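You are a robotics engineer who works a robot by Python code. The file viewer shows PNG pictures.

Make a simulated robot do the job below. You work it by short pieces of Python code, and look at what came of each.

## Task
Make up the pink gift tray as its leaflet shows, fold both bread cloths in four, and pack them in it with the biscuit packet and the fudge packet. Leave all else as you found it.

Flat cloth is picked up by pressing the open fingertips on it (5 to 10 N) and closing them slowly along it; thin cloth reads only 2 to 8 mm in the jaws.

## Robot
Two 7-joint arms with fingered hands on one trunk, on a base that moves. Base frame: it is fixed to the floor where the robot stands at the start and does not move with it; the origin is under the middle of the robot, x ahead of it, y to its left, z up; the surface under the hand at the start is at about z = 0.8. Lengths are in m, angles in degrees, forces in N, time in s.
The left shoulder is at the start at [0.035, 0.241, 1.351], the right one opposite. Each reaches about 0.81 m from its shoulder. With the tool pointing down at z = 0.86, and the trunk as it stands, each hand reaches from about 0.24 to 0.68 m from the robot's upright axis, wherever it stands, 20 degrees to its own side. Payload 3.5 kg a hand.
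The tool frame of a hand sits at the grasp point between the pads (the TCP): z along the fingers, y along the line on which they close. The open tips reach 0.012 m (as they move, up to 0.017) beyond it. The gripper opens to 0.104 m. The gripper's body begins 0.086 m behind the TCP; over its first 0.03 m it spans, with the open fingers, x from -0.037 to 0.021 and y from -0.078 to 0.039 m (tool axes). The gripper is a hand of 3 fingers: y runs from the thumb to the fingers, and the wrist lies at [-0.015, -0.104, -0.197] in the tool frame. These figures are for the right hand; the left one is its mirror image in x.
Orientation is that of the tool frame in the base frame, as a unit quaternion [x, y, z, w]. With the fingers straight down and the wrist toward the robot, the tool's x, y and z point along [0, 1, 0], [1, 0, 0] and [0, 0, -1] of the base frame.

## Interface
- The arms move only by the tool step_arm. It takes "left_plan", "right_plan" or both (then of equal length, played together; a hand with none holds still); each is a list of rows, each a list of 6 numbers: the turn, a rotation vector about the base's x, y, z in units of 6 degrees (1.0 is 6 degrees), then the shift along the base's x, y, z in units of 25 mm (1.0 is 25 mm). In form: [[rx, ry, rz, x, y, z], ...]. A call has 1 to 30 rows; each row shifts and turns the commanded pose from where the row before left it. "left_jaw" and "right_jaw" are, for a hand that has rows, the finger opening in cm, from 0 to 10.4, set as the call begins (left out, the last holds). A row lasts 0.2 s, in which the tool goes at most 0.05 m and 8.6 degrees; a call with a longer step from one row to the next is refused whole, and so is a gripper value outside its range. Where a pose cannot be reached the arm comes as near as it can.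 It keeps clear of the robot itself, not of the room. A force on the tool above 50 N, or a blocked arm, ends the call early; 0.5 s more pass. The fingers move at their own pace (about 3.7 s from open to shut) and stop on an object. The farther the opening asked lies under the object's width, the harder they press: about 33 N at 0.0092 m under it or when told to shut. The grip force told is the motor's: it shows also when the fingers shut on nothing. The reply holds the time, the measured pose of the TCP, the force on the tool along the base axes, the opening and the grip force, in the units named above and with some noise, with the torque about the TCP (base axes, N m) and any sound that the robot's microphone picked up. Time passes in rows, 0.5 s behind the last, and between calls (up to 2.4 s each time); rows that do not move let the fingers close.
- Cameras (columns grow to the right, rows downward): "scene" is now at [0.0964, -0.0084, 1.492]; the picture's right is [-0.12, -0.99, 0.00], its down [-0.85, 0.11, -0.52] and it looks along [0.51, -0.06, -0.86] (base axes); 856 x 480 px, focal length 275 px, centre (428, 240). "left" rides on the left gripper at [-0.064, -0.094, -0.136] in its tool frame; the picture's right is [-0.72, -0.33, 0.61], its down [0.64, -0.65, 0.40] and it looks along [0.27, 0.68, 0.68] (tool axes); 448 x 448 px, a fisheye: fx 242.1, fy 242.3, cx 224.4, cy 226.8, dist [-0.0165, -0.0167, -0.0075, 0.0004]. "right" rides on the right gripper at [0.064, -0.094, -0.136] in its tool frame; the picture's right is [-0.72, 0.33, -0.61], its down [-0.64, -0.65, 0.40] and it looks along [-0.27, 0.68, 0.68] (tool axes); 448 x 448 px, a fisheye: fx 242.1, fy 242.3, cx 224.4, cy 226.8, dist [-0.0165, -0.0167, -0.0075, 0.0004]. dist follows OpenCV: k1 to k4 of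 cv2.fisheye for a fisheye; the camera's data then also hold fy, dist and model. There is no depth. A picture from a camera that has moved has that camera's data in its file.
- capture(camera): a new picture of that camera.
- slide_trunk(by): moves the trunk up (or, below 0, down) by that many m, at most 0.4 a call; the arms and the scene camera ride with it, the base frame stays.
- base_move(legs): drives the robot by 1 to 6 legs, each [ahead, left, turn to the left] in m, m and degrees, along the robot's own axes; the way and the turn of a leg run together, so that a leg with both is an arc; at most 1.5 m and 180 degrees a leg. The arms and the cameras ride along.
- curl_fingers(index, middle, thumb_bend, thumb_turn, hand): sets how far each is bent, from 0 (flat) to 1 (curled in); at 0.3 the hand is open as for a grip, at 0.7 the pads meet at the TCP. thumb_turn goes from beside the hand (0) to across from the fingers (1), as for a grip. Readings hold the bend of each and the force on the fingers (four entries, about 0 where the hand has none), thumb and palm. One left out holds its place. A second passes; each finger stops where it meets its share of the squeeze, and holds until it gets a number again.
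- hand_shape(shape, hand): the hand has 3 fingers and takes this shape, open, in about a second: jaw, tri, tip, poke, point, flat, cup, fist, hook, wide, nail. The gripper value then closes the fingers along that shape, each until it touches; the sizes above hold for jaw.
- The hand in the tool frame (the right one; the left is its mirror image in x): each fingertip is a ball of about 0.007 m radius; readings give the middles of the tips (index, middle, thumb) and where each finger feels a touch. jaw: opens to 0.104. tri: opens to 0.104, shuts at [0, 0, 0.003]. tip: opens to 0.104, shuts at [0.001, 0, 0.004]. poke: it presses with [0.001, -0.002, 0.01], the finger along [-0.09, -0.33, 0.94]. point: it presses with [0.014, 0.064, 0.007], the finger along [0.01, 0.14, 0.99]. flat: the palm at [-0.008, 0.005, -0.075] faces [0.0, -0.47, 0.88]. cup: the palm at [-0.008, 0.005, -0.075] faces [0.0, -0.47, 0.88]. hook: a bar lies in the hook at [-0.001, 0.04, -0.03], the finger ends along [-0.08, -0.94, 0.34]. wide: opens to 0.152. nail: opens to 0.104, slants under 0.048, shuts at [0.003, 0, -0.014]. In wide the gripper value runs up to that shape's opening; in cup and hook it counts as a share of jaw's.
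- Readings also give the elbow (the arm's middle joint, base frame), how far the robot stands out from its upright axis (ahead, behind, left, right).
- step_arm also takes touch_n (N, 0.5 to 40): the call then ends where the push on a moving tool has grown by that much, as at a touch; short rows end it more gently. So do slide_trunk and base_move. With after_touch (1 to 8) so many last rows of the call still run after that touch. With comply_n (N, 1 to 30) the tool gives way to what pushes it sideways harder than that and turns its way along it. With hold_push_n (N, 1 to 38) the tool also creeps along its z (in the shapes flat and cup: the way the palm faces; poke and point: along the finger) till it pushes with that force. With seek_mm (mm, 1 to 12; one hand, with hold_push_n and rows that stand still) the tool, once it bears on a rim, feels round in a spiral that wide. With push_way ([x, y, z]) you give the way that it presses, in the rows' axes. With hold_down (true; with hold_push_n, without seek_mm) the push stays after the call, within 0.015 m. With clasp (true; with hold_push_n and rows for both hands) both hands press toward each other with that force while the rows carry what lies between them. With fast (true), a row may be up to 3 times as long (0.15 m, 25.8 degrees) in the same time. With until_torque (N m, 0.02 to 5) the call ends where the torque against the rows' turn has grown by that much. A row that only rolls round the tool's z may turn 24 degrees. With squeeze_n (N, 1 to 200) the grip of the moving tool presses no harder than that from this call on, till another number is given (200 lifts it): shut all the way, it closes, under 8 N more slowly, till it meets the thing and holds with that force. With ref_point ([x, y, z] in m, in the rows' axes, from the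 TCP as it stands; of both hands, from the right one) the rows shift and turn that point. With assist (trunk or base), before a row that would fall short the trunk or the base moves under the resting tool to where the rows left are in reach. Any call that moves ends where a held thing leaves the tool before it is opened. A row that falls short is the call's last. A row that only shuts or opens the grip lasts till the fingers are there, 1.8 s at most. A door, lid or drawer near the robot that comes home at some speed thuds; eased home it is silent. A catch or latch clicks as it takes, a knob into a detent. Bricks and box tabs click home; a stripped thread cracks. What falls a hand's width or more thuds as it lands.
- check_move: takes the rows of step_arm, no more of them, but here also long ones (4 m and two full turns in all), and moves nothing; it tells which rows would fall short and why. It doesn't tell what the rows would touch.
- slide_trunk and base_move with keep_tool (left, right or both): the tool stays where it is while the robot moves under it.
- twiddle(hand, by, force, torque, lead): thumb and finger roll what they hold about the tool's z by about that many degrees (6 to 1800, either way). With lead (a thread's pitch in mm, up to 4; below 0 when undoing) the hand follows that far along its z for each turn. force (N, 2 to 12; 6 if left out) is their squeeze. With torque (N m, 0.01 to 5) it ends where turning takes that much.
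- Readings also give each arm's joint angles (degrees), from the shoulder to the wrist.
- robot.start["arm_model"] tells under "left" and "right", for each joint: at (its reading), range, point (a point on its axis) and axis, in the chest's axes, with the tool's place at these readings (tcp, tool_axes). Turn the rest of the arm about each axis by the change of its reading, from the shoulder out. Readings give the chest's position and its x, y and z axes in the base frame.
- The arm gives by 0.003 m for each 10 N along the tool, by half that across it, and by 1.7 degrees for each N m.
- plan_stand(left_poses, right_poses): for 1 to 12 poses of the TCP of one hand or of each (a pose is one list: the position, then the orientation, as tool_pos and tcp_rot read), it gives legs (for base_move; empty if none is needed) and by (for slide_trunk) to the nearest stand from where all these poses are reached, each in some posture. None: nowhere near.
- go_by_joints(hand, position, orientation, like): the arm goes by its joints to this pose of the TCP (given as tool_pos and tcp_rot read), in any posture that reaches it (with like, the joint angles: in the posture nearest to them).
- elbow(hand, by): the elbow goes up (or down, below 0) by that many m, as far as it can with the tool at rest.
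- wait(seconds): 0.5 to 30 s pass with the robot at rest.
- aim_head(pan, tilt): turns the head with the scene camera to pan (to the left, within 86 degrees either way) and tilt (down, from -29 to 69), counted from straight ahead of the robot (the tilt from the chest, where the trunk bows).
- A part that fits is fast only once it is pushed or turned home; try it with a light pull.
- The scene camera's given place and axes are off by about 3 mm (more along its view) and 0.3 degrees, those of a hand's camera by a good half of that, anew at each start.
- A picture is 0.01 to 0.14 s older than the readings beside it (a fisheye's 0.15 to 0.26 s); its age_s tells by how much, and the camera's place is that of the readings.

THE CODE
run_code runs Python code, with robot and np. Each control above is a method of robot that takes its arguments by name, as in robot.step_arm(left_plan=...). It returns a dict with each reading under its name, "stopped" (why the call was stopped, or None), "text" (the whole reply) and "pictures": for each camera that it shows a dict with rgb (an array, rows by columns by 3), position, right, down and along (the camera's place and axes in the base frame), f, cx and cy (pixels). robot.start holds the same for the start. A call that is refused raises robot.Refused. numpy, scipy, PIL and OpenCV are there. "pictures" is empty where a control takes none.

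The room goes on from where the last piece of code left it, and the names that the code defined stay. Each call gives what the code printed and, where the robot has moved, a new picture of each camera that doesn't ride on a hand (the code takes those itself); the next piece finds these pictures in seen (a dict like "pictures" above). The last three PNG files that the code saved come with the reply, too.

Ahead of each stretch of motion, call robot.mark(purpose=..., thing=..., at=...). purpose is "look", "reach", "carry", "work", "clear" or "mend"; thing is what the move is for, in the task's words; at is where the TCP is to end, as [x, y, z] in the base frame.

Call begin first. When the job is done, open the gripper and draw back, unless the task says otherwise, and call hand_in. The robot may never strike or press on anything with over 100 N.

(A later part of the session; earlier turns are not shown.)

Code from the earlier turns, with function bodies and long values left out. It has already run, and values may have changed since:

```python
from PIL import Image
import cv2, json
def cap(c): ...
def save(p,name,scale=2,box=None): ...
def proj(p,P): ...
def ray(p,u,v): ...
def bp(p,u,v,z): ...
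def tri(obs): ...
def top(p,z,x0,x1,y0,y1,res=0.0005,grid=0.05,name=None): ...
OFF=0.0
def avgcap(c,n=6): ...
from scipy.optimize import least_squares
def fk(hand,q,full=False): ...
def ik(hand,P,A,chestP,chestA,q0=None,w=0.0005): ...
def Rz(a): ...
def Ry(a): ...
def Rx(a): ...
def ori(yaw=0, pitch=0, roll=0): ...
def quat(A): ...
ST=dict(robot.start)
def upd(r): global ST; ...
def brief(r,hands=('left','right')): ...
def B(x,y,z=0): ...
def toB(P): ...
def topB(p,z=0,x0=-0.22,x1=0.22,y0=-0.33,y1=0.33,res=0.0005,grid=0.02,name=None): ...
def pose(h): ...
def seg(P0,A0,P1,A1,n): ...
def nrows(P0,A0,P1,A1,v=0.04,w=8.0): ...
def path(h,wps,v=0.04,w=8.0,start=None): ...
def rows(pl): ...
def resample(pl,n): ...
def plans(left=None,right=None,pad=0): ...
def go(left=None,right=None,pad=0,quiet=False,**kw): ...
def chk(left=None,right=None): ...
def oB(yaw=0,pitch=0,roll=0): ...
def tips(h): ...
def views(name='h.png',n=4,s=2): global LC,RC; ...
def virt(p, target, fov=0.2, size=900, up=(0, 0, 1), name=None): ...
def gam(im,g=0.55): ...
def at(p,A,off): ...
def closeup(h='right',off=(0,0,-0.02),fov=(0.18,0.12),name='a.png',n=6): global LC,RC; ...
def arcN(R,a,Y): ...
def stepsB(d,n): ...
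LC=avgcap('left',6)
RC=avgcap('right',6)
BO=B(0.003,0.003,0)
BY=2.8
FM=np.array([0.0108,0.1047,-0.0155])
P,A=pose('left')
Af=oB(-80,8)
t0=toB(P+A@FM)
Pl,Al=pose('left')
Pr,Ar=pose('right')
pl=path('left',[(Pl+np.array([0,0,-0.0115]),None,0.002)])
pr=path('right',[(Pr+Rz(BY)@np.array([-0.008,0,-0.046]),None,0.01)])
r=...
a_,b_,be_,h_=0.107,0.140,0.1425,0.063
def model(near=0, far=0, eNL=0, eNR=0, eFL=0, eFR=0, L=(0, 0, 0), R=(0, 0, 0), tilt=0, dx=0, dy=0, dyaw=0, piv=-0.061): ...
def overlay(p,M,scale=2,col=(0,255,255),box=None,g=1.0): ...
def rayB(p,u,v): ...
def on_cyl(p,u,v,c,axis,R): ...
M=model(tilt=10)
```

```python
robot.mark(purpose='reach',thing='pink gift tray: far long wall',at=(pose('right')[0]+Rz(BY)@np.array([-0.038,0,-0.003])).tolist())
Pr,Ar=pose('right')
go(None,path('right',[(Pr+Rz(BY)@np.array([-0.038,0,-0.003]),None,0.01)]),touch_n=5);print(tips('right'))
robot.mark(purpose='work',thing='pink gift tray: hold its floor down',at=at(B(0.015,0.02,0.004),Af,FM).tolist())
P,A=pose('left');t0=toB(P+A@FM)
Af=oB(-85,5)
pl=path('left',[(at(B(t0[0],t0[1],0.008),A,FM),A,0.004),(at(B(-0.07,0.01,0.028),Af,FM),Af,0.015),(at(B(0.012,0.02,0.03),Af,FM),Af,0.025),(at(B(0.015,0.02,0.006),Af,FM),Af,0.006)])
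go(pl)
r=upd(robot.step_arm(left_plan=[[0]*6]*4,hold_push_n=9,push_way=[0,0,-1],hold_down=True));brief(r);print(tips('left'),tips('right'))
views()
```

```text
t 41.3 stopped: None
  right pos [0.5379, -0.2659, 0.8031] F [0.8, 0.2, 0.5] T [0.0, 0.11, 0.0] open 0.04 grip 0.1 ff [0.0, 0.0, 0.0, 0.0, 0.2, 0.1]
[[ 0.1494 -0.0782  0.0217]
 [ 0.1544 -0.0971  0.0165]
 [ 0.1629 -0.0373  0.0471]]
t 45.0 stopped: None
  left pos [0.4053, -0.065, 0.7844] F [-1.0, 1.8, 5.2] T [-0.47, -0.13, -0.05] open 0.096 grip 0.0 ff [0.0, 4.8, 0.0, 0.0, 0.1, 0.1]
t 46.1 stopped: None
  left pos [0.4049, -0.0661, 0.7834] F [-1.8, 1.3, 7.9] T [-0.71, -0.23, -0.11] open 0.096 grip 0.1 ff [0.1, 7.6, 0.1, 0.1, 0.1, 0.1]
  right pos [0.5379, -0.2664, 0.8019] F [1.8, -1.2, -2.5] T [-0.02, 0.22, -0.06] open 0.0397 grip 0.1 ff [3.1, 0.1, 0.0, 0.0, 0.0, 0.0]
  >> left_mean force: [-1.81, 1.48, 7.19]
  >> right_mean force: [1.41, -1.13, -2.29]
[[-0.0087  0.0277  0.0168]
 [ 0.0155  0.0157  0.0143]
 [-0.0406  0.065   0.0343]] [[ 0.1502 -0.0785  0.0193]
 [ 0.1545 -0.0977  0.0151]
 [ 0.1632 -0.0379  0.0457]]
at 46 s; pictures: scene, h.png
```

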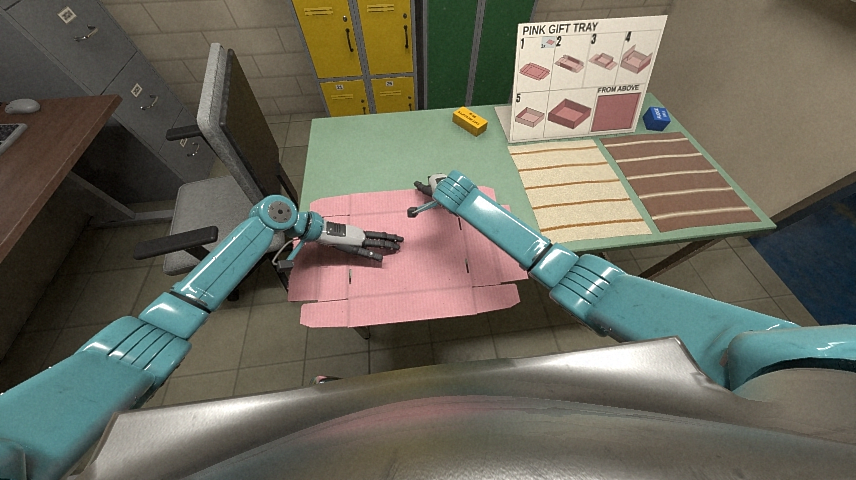

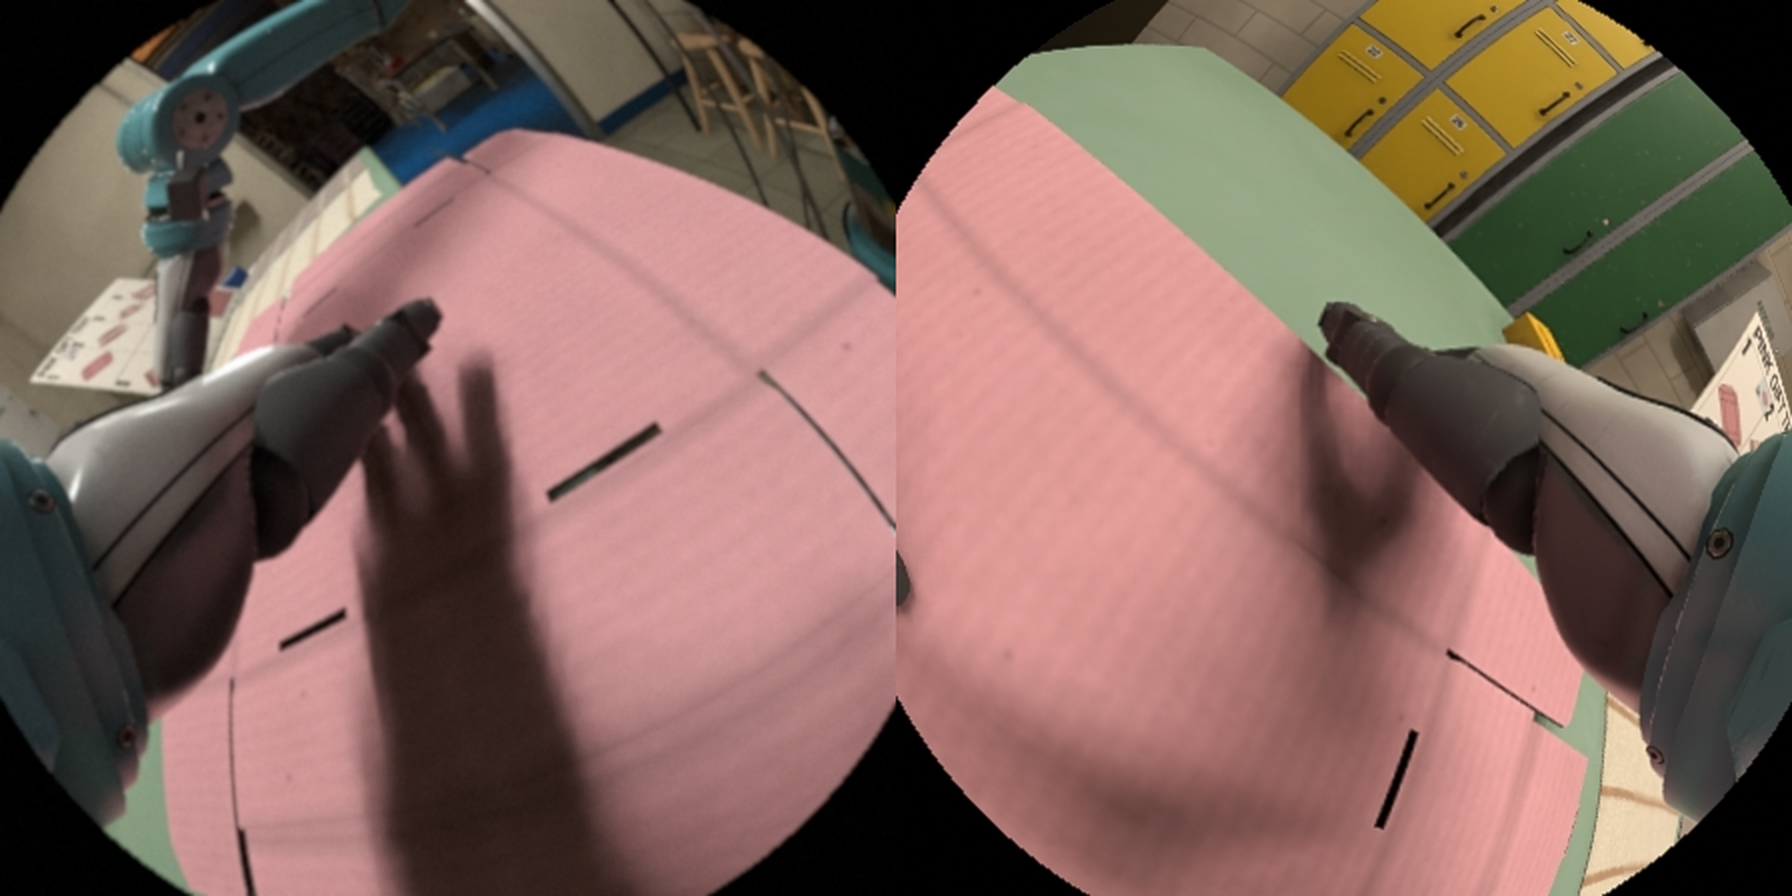

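```python
r=upd(robot.step_arm(left_plan=[[0]*6]*7,hold_push_n=17,push_way=[0,0,-1],hold_down=True));brief(r);print(tips('left'),tips('right'),r['left_bend'])
views()
```

```text
t 48.0 stopped: None
  left pos [0.4058, -0.0666, 0.7759] F [-2.9, 3.4, 13.8] T [-1.46, -0.42, -0.19] open 0.0 grip 0.0 ff [0.5, 13.3, 0.0, 0.0, 0.0, 0.0]
  right pos [0.5375, -0.2661, 0.8013] F [1.7, -0.9, -4.8] T [-0.04, 0.3, -0.05] open 0.04 grip 0.1 ff [5.0, 0.0, 0.0, 0.0, 0.1, 0.0]
  >> left_mean force: [-2.27, 2.58, 11.76]
  >> right_mean force: [1.65, -1.1, -3.97]
[[-0.0083  0.0262  0.0111]
 [ 0.0154  0.0161  0.0109]
 [-0.04    0.0654  0.0276]] [[ 0.1499 -0.0782  0.0185]
 [ 0.1542 -0.0973  0.0143]
 [ 0.163  -0.0375  0.0448]] [0.0, 0.0, 0.32, 0.0]
at 48 s; pictures: scene, h.png
```

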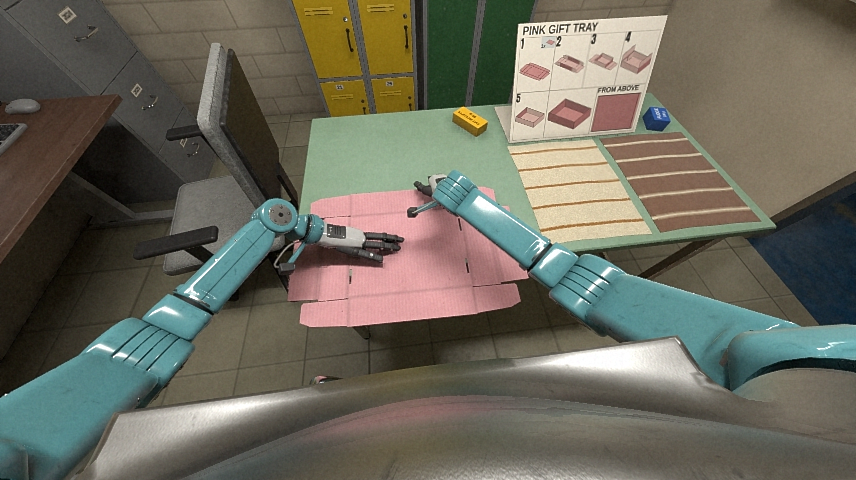

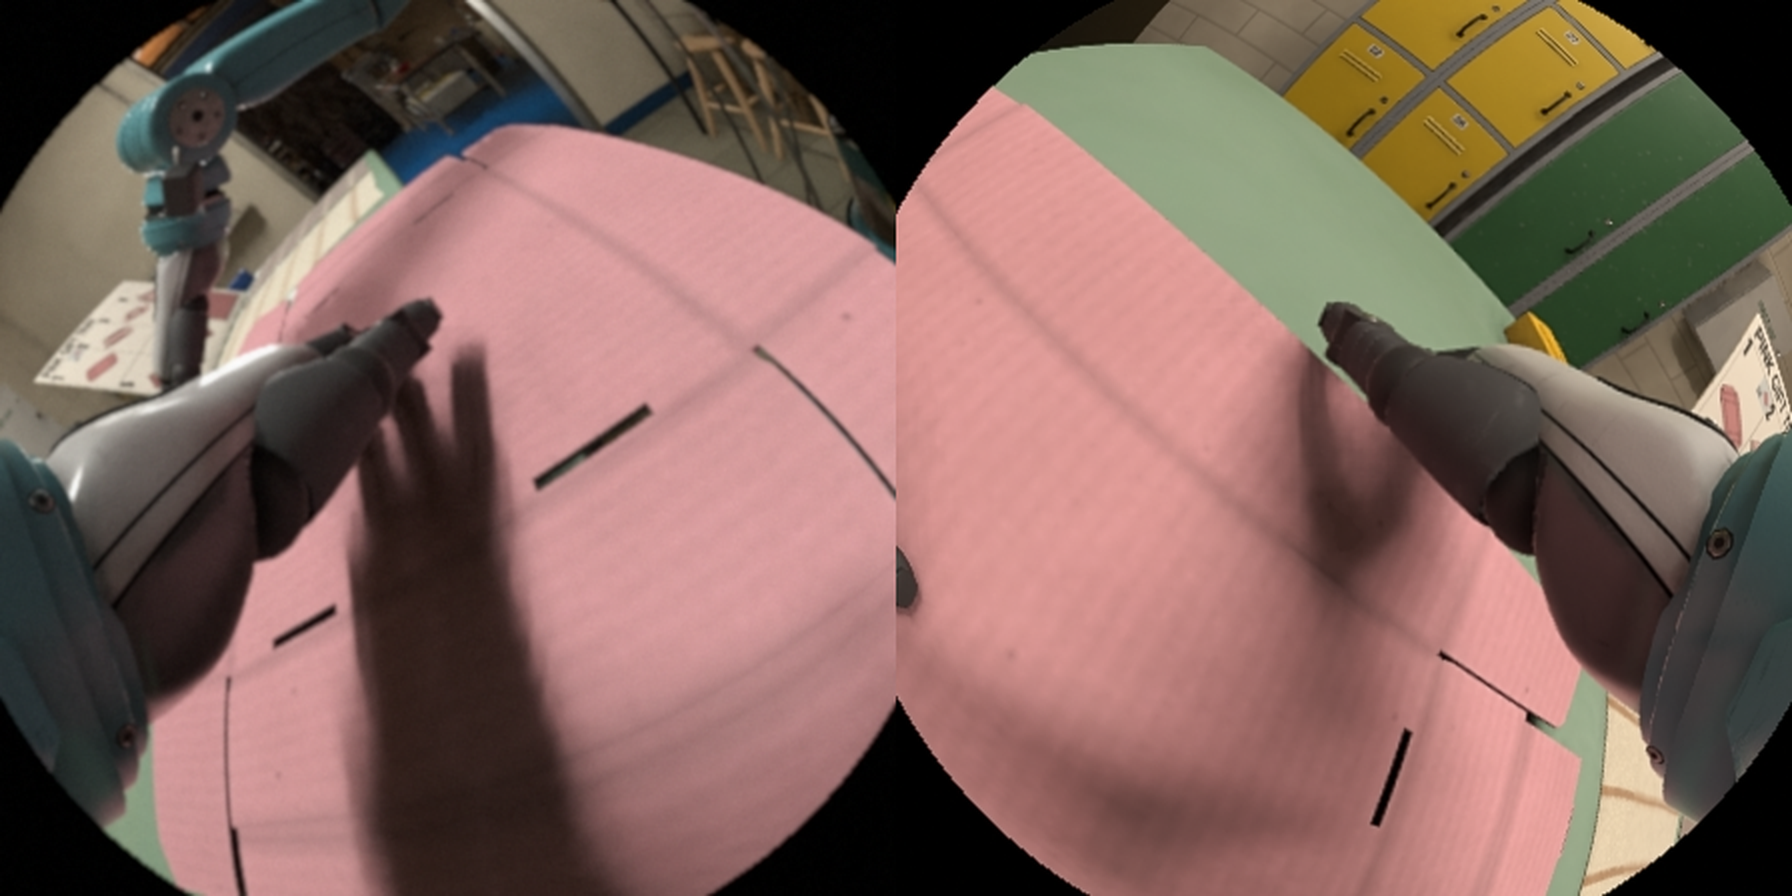

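```python
def px(u,v,s=2):  # composite picture coords -> (camera, u, v)
    return (LC,(u+.5)/s-.5,(v+.5)/s-.5) if u<448*s else (RC,(u-448*s+.5)/s-.5,(v+.5)/s-.5)
def fitpose(obs,free=('tilt','dx','dy','dyaw'),x0=None,**fix):
    def T(x):
        kw=dict(tilt=0,dx=0,dy=0,dyaw=0,dz=0);kw.update(fix);kw.update(zip(free,x));return kw
    def f(x):
        k=T(x);res=[];pv=np.array([-0.061,0,0])
        for (p,u,v),X in obs:
            Xb=Ry(-k['tilt'])@(Rz(k['dyaw'])@np.array(X)+np.array([k['dx'],k['dy'],0])-pv)+pv+np.array([0,0,k['dz']])
            res+=list(proj(p,B(*Xb))-OFF-np.array([u,v]))
        return np.array(res)
    s=least_squares(f,np.zeros(len(free)) if x0 is None else x0,x_scale=[1 if n in('tilt','dyaw') else 0.002 for n in free])
    print({n:round(float(v),4) for n,v in zip(free,s.x)},'res',np.round(s.fun,1));return T(s.x)
obs=[(px(1408,731),(0.074,-0.1355,0)),(px(1376,824),(0.038,-0.1355,0)),(px(1441,654),(0.108,-0.140,0)),
     (px(537,484),(-0.038,0.1355,0)),(px(649,408),(-0.074,0.1355,0)),(px(275,644),(0.074,0.1355,0)),(px(334,610),(0.038,0.1355,0)),(px(755,348),(-0.108,0.140,0)),(px(230,679),(0.108,0.140,0))]
k=fitpose(obs)
k2=fitpose(obs,free=('tilt','dx','dy','dyaw','dz'))
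```

```text
{'tilt': 5.281, 'dx': -0.0076, 'dy': 0.0036, 'dyaw': -0.0505} res [-0.7 -0.5 -2.   0.9 -0.2 -2.2  0.2  0.1 -0.5  1.1 -0.  -1.2  2.8 -2.4
 -0.8  1.3 -1.  -1.4]
{'tilt': 4.822, 'dx': -0.008, 'dy': 0.0046, 'dyaw': -0.1696, 'dz': 0.0017} res [-0.9 -0.3 -2.1  1.5 -0.6 -2.1 -0.7  0.1 -0.7  0.3 -0.9 -0.6  1.6 -1.8
 -0.2 -0.3 -1.5 -0.8]
at 48 s; pictures: none, as the robot has not moved
```

```python
BO=B(-0.008,0.004,0);BO[2]=0.8025;BY=2.7
r=upd(robot.step_arm(left_plan=[[0]*6]*4,hold_push_n=24,push_way=[0,0,-1],hold_down=True));brief(r);print(tips('left'),tips('right'))
HI=np.array([0.0076,0.0323,-0.0174])
def wallpt(sx,th,s,d,Y):
    t=np.radians(th);return B(sx*(a_+s*np.cos(t)+d*np.sin(t)),Y,s*np.sin(t)-d*np.cos(t))
P,A=pose('right');t0=toB(P+A@HI);print(t0)
robot.mark(purpose='work',thing='pink gift tray: fold the far long wall up',at=at(wallpt(1,115,0.042,0.008,t0[1]),A,HI).tolist())
sF=lambda th:0.053-0.011*(th-28)/87
w=[(at(wallpt(1,th,sF(th),0.008,t0[1]),A,HI),A,0.012) for th in (35,42,50,58,66)]
r=go(None,path('right',w),pad=2);print(tips('right'),r['left_contact_force'],tips('left'))
views()
```

```text
t 49.3 stopped: None
  left pos [0.4069, -0.0677, 0.7711] F [-3.6, 2.8, 19.6] T [-1.98, -0.55, -0.25] open 0.0 grip 0.0 ff [0.5, 18.8, 0.1, 0.0, 0.1, 0.1]
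  right pos [0.5369, -0.2661, 0.8007] F [0.3, -0.9, -6.9] T [-0.06, 0.35, 0.0] open 0.04 grip 0.0 ff [6.6, 0.1, 0.0, 0.0, 0.0, 0.1]
  >> left_mean force: [-3.39, 3.59, 18.17]
  >> right_mean force: [1.26, -1.3, -6.36]
[[ 0.0017  0.0217  0.0078]
 [ 0.0247  0.0125  0.0071]
 [-0.0315  0.0614  0.0228]] [[ 0.1575 -0.0819  0.0169]
 [ 0.1617 -0.101   0.0127]
 [ 0.1706 -0.0411  0.0431]]
[ 0.15680191 -0.08204414  0.01792177]
t 51.3 stopped: None
  right pos [0.5157, -0.2672, 0.8244] F [4.5, 0.0, -6.4] T [-0.04, 0.32, -0.03] open 0.0397 grip 0.0 ff [6.4, 0.0, 0.0, 0.1, 0.0, 0.0]
  >> left_mean force: [-3.9, 2.04, 22.5]
  >> right_mean force: [3.95, 0.27, -6.84]
[[ 0.1362 -0.0816  0.0415]
 [ 0.1405 -0.1011  0.0365]
 [ 0.1492 -0.0413  0.067 ]] [-4.0, 2.1, 22.5] [[ 0.0012  0.022   0.0058]
 [ 0.0241  0.0119  0.0037]
 [-0.031   0.0606  0.0216]]
at 51 s; pictures: scene, h.png
```

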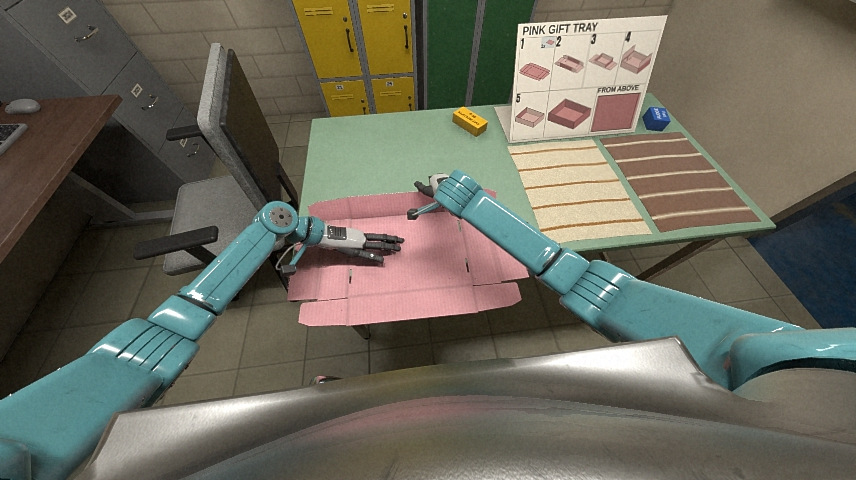

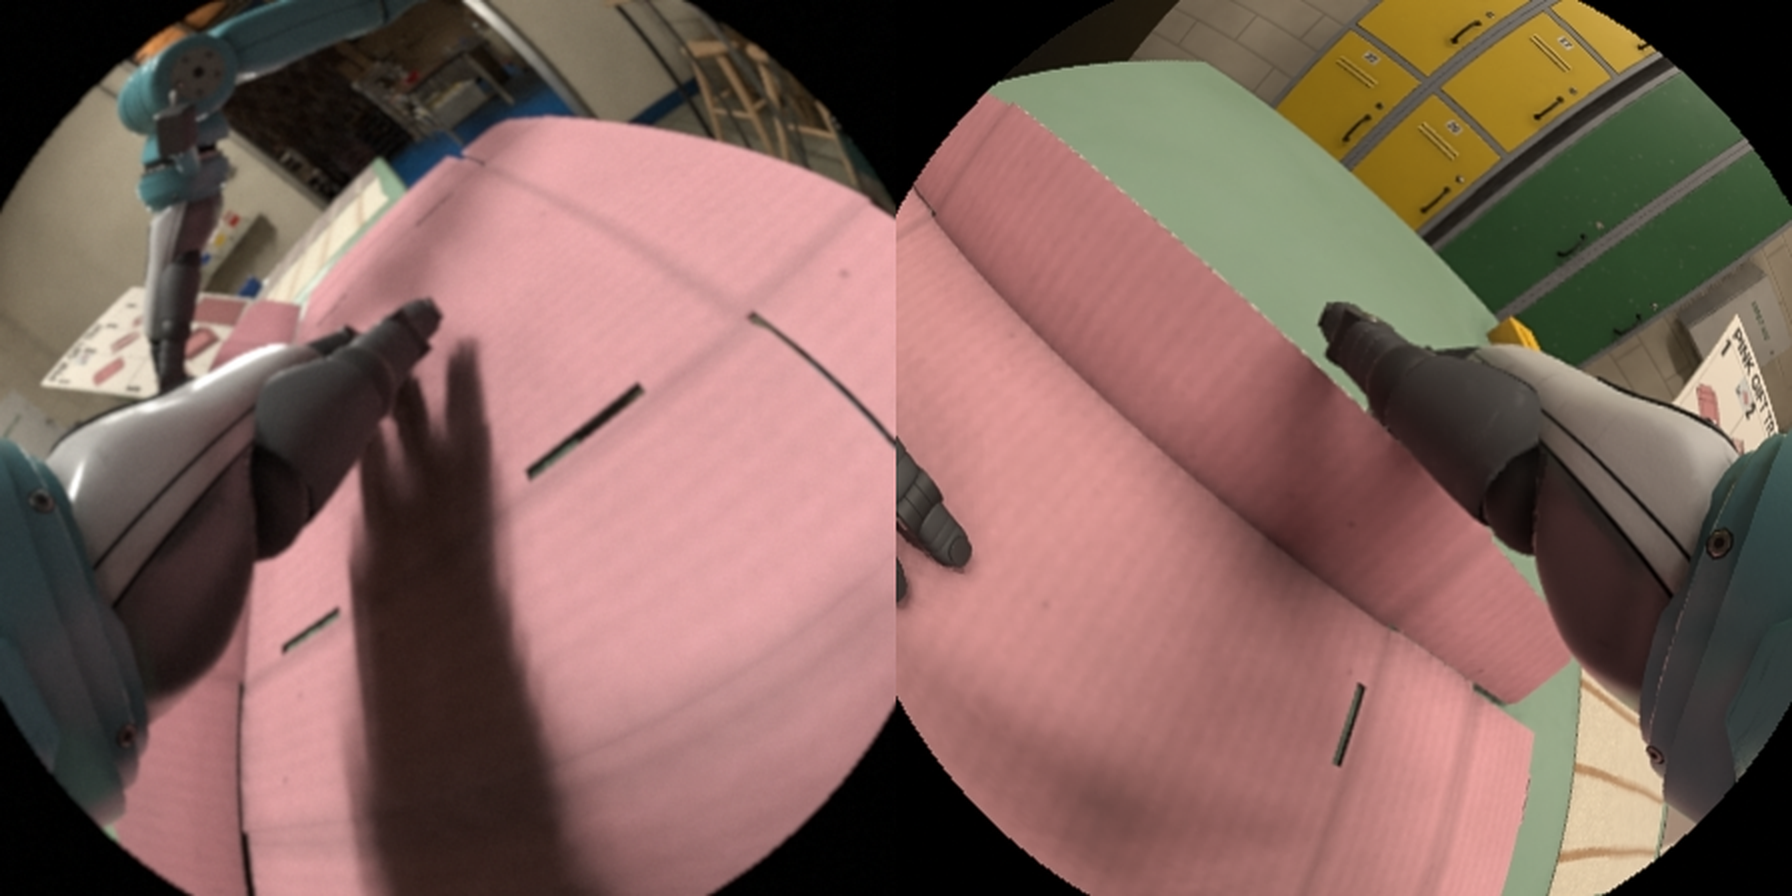

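```python
BO[2]=0.8015
r=upd(robot.step_arm(left_plan=[[0]*6]*2,hold_push_n=28,push_way=[0,0,-1],hold_down=True))
P,A=pose('right');t0=toB(P+A@HI);print(t0)
sF=lambda th:0.0485-0.0065*(th-70)/48
w=[(at(wallpt(1,th,sF(th),0.008,t0[1]),A,HI),A,0.012) for th in (70,78,86,94,102,110,118)]
r=go(None,path('right',w),pad=3);print(tips('right'),r['left_contact_force'],tips('left'))
views()
M=model(far=115)
Image.fromarray(np.hstack([overlay(LC,M),overlay(RC,M)])).save('h.png')
```

```text
[ 0.13545691 -0.08224096  0.04319515]
t 54.8 stopped: None
  right pos [0.4769, -0.2688, 0.828] F [5.8, -1.6, 1.7] T [0.09, 0.01, -0.12] open 0.0397 grip 0.0 ff [6.0, 0.0, 0.0, 0.0, 0.0, 0.0]
  >> left_mean force: [-4.95, 3.65, 27.01]
  >> right_mean force: [6.36, -0.94, 1.03]
[[ 0.0975 -0.0802  0.0452]
 [ 0.1014 -0.1008  0.0417]
 [ 0.1093 -0.0412  0.0728]] [-4.9, 3.0, 27.4] [[ 0.0007  0.0216  0.0063]
 [ 0.0243  0.0121  0.005 ]
 [-0.0315  0.0606  0.0209]]
at 55 s; pictures: scene, h.png
```

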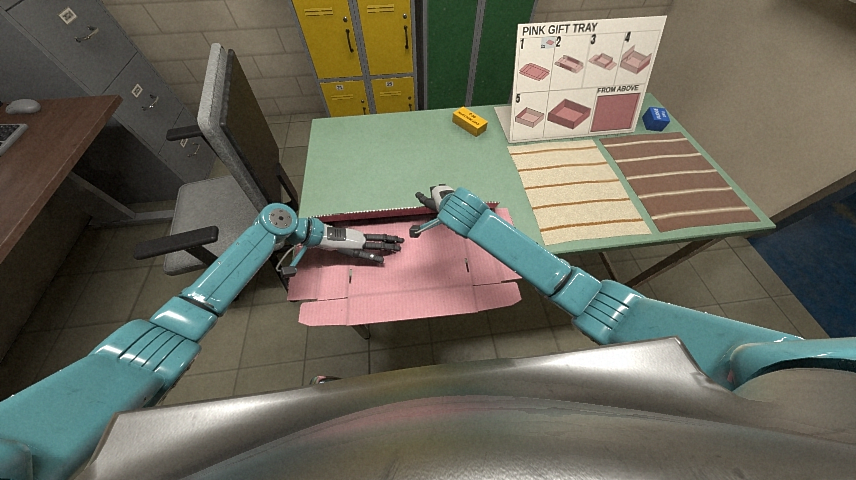

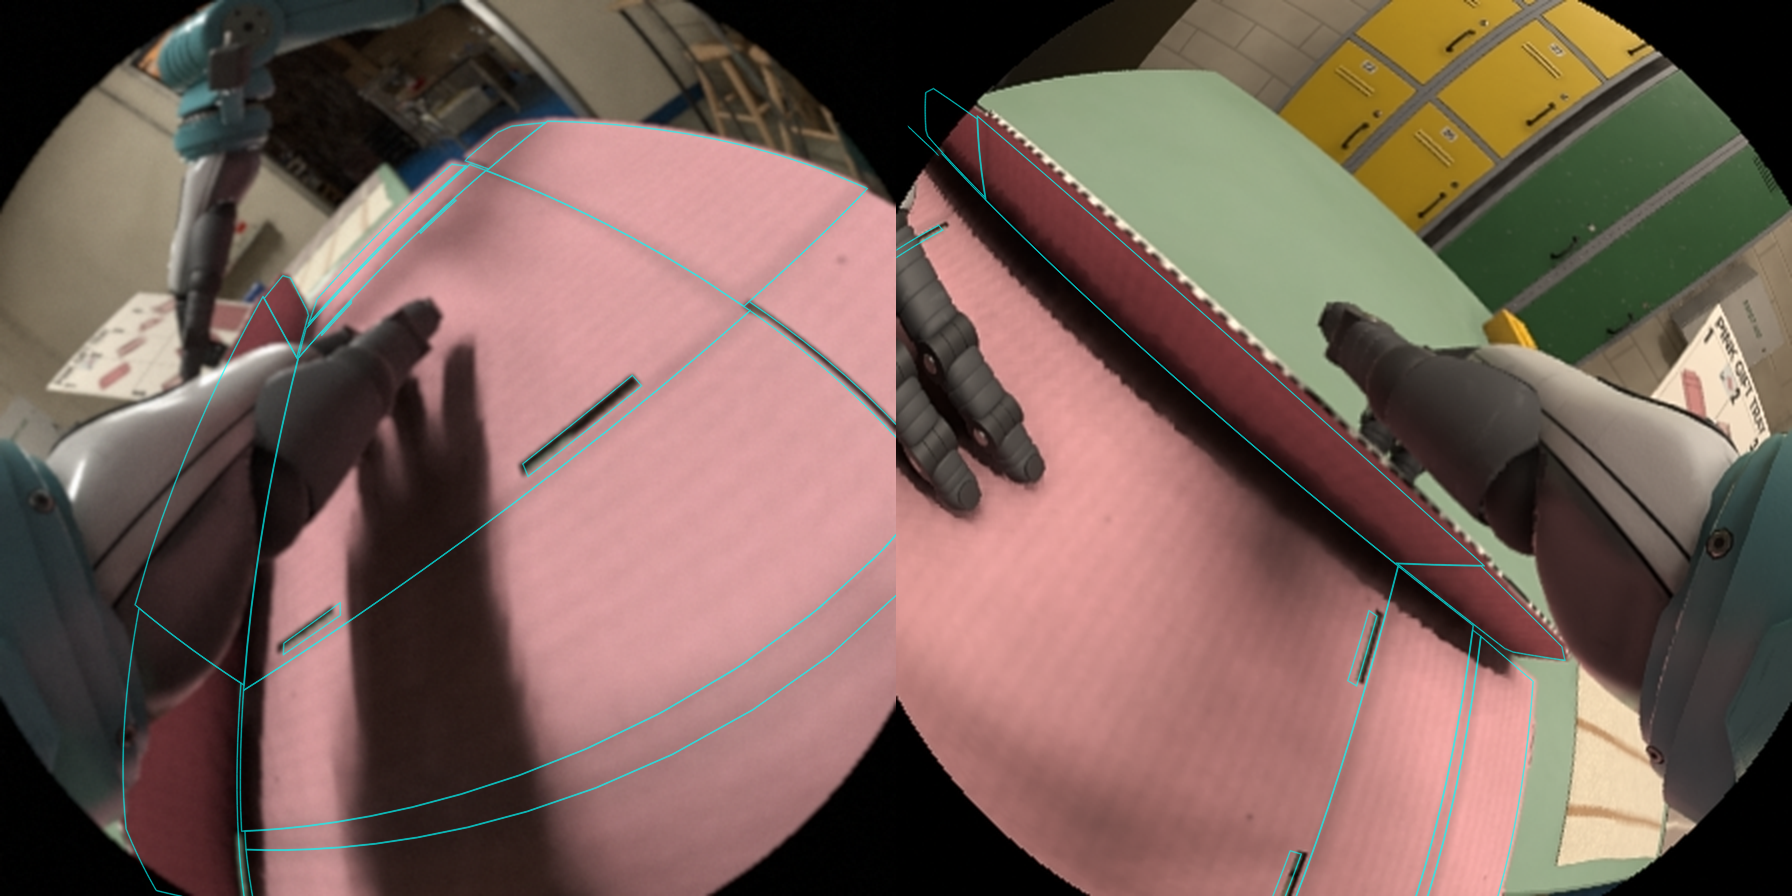

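```python
robot.mark(purpose='clear',thing='pink gift tray: far long wall',at=at(wallpt(1,70,0.05,0.012,t0[1]),A,HI).tolist())
w=[(at(wallpt(1,th,s,d,t0[1]),A,HI),A,0.012) for th,s,d in ((105,0.044,0.008),(92,0.046,0.008),(80,0.048,0.009),(72,0.05,0.012))]
r=go(None,path('right',w),pad=1);print(tips('right'))
views()
def ov(M,name='h.png',g=1.0): Image.fromarray(np.hstack([overlay(LC,M,g=g),overlay(RC,M,g=g)])).save(name)
ov(model(far=88))
```

```text
t 57.1 stopped: None
  right pos [0.511, -0.2674, 0.8198] F [0.9, 0.1, 0.3] T [-0.01, 0.07, -0.01] open 0.0397 grip 0.1 ff [0.8, 0.0, 0.1, 0.0, 0.0, 0.1]
[[ 0.1321 -0.081   0.0374]
 [ 0.1359 -0.101   0.0326]
 [ 0.1449 -0.0411  0.0628]]
at 57 s; pictures: scene, h.png
```

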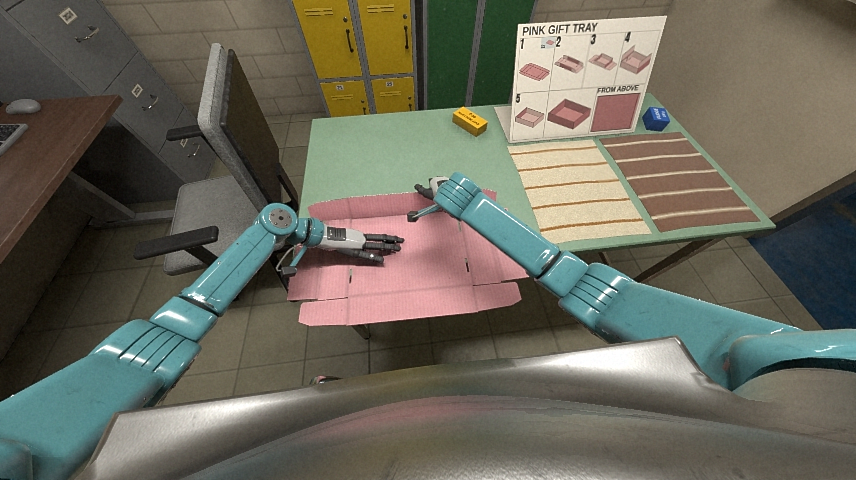

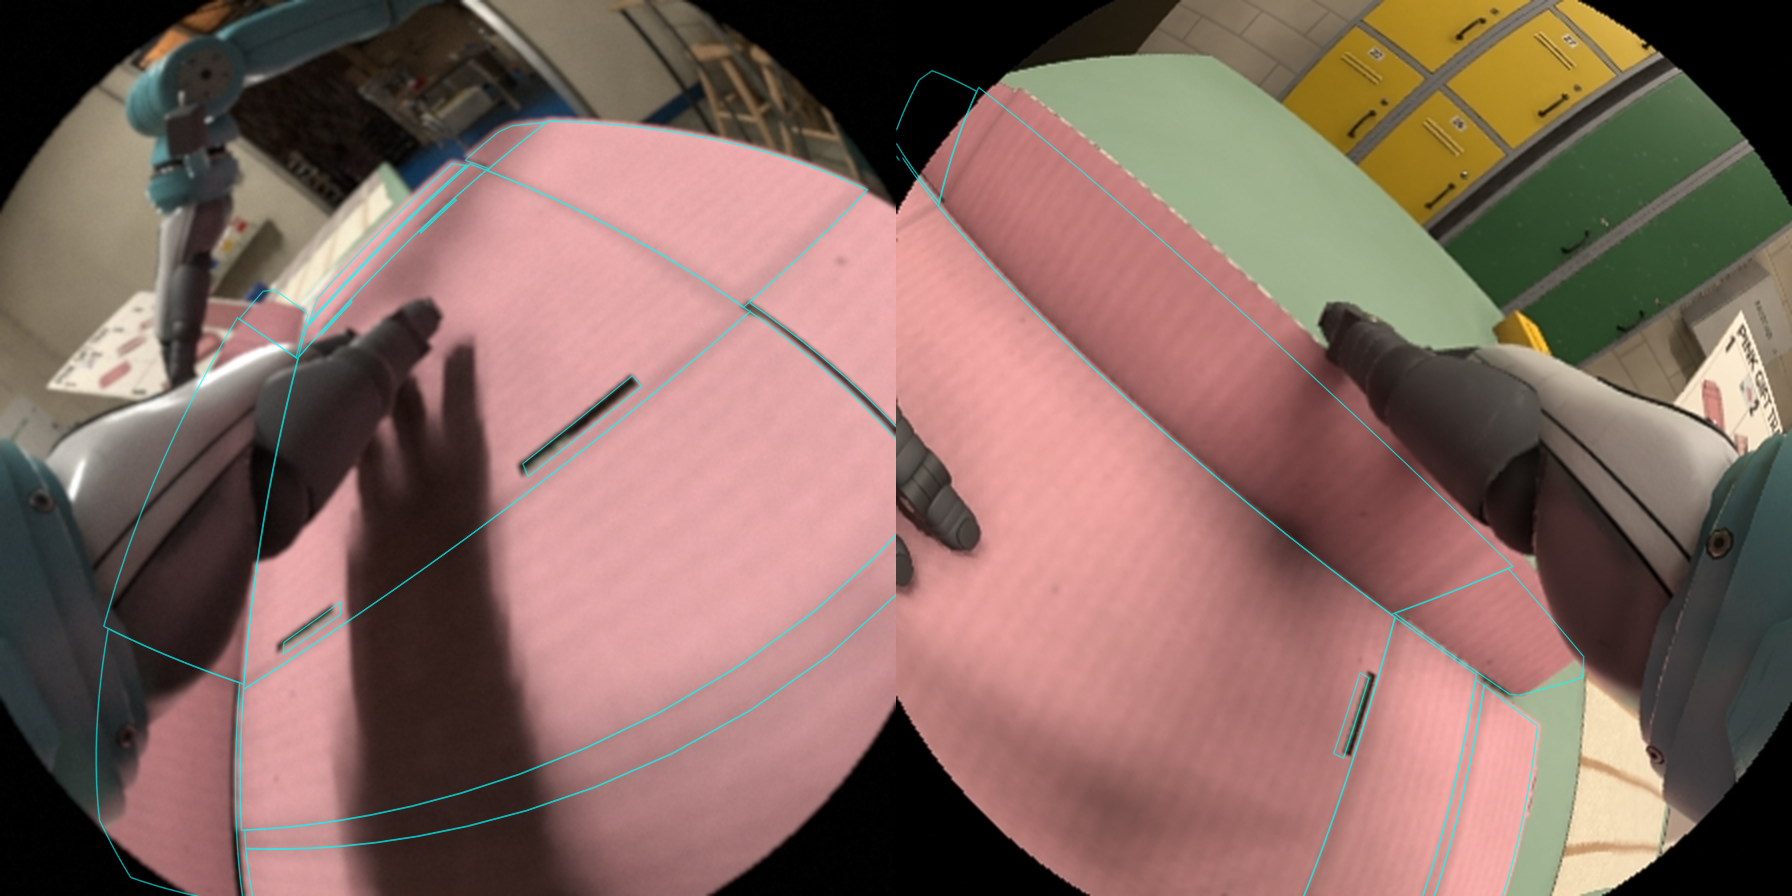

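```python
robot.mark(purpose='work',thing='pink gift tray: crease the far long wall',at=at(wallpt(1,152,0.048,0.008,t0[1]),A,HI).tolist())
w=[(at(wallpt(1,th,s,0.008,t0[1]),A,HI),A,0.016) for th,s in ((82,0.052),(96,0.051),(110,0.05),(122,0.049),(134,0.048),(145,0.048),(155,0.048))]
r=go(None,path('right',w),pad=3);print(tips('right'))
views();ov(model(far=150),'a.png')
robot.mark(purpose='clear',thing='pink gift tray: far long wall',at=at(wallpt(1,76,0.05,0.012,t0[1]),A,HI).tolist())
w=[(at(wallpt(1,th,s,d,t0[1]),A,HI),A,0.016) for th,s,d in ((140,0.049,0.008),(124,0.05,0.008),(108,0.051,0.008),(92,0.052,0.008),(78,0.052,0.009))]
r=go(None,path('right',w),pad=1);print(tips('right'))
views();ov(model(far=88))
```

```text
t 59.6 stopped: None
  right pos [0.4557, -0.2697, 0.8199] F [14.0, -1.4, 13.8] T [0.1, -0.27, -0.01] open 0.04 grip 0.1 ff [10.2, 9.3, 0.0, 0.0, 0.0, 0.0]
  >> left_mean force: [-4.69, 2.83, 27.61]
  >> right_mean force: [13.11, -1.04, 13.04]
[[ 0.0758 -0.0829  0.0386]
 [ 0.083  -0.1001  0.0321]
 [ 0.0879 -0.0411  0.0649]]
t 61.3 stopped: None
  right pos [0.499, -0.268, 0.8209] F [0.1, 0.0, -0.1] T [-0.01, -0.04, -0.02] open 0.04 grip 0.1 ff [0.6, 0.0, 0.1, 0.0, 0.0, 0.0]
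[[ 0.1206 -0.0821  0.0387]
 [ 0.1231 -0.1     0.0311]
 [ 0.1337 -0.041   0.063 ]]
at 61 s; pictures: scene, a.png, h.png
```

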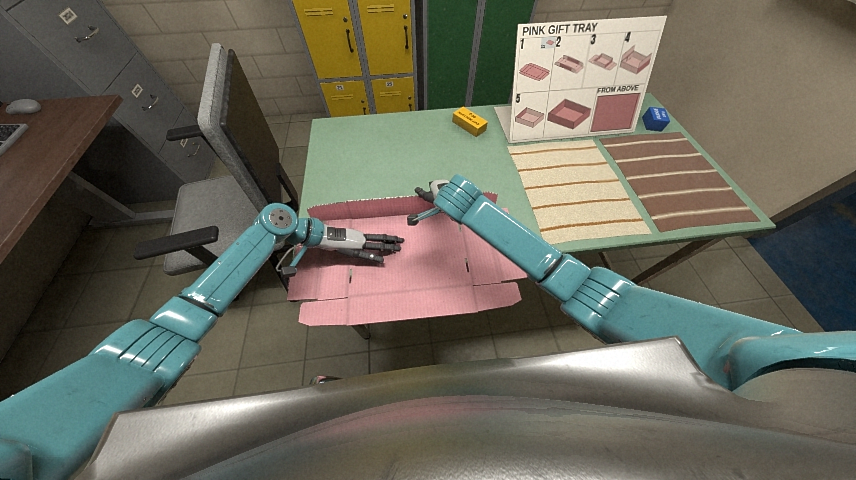

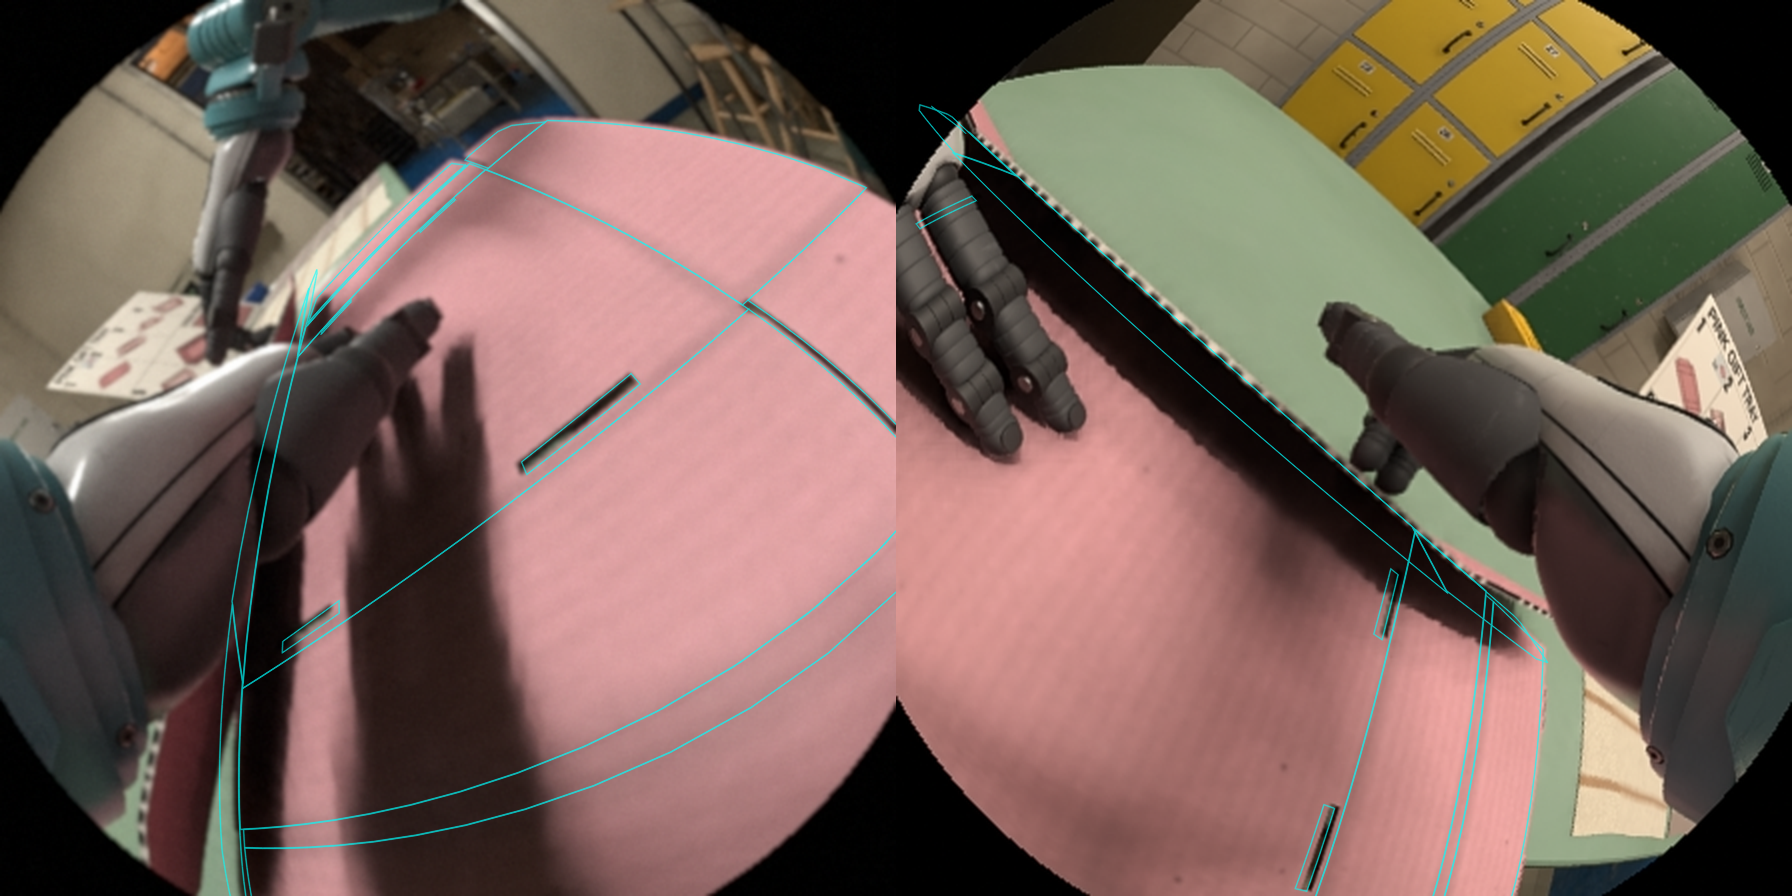

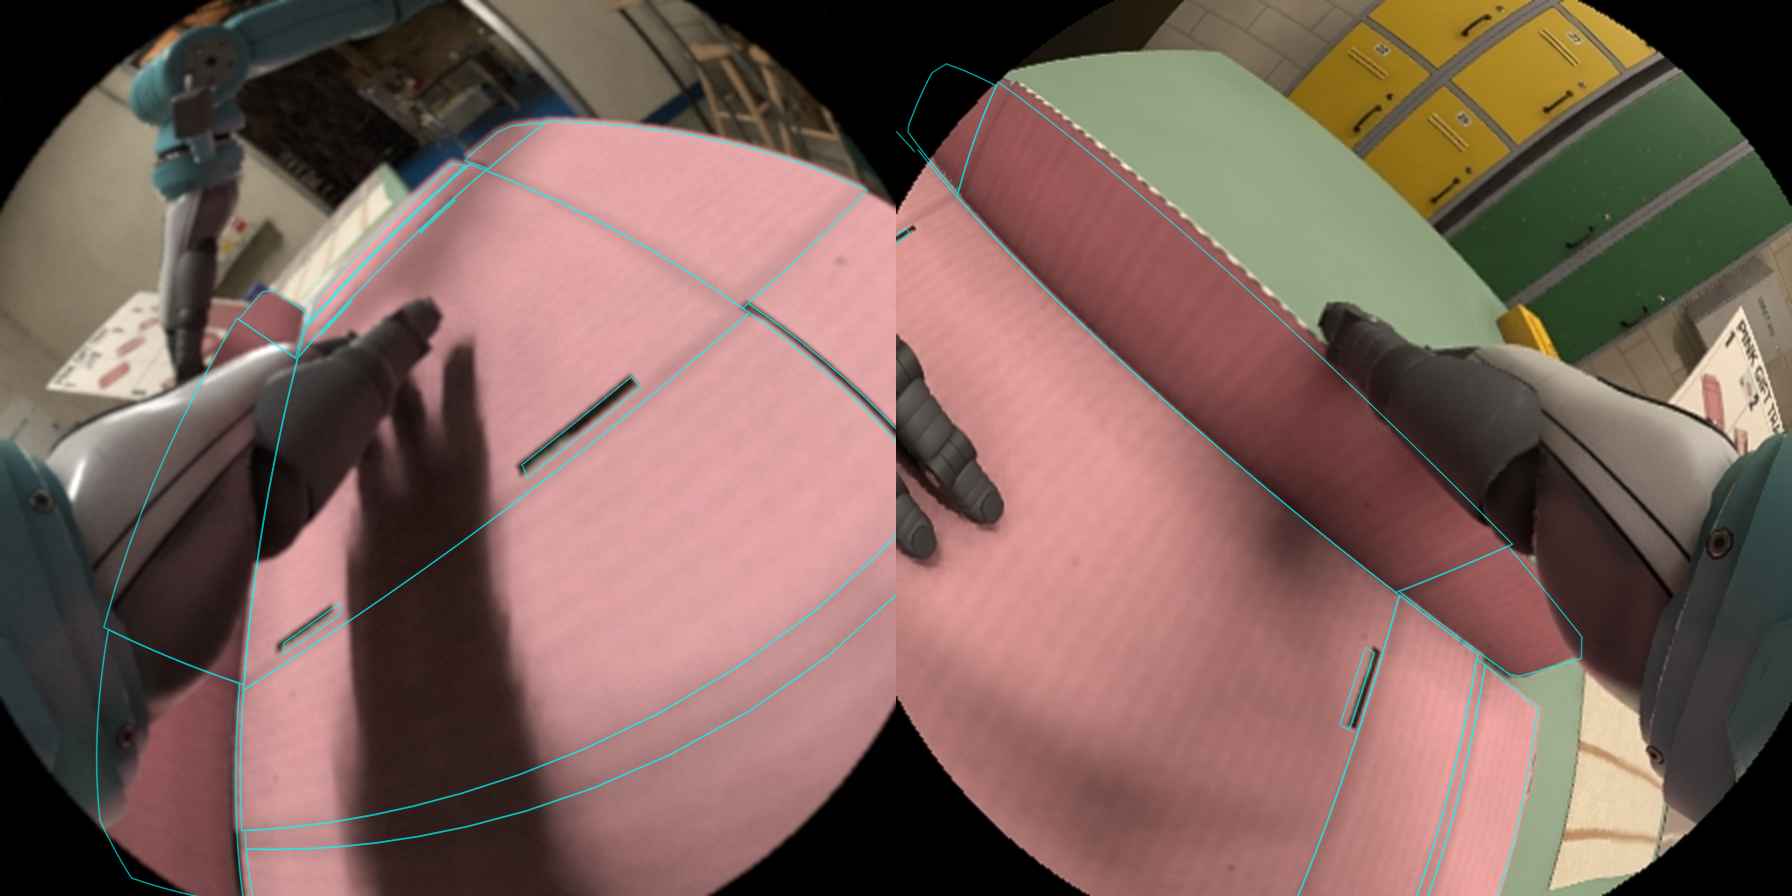

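```python
P,A=pose('right');t0=toB(P)
robot.mark(purpose='reach',thing='pink gift tray: near long wall',at=B(-0.15,-0.085,0.03).tolist())
An=oB(20,10)
pr=path('right',[(B(t0[0]+0.018,t0[1],t0[2]+0.008),A,0.02),(B(t0[0]+0.02,t0[1],0.075),A,0.03),(B(0.05,-0.09,0.085),oB(5,5)),(B(-0.06,-0.09,0.06),oB(15,8)),(B(-0.15,-0.085,0.03),An)])
r=robot.check_move(**plans(None,pr));print(r['text'])
if 'every row' in r['text']:
    go(None,pr)
    r=upd(robot.curl_fingers(index=0.95,middle=0.95,thumb_bend=0.6,thumb_turn=1.0,hand='right'));print(r['right_fingertips'],r['right_bend'],r['right_finger forces']);print(tips('right'))
    closeup('right',(0,0,-0.02),(0.18,0.14));ov(model(far=76))
```

```text
every row is in reach
right fingertips at the last pose, as now bent (base frame): [[0.286, -0.256, 0.854], [0.297, -0.272, 0.847], [0.279, -0.214, 0.881]]
t 64.0 stopped: None
  right pos [0.2608, -0.2749, 0.8304] F [0.1, 0.1, -0.6] T [0.03, -0.03, 0.0] open 0.04 grip 0.0 ff [0.0, 0.1, 0.0, 0.0, 0.0, 0.1]
[[0.0046, -0.0036, -0.0367], [-0.0093, -0.003, -0.0299], [0.0738, 0.0052, -0.0287]] [0.87, 0.84, 0.79, 0.18] [0.0, 0.0, 0.0, 0.0, 0.0, 0.1]
[[-0.1611 -0.0845  0.0643]
 [-0.1546 -0.0969  0.0577]
 [-0.1754 -0.016   0.0581]]
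at 65 s; pictures: scene, a.png, h.png
```

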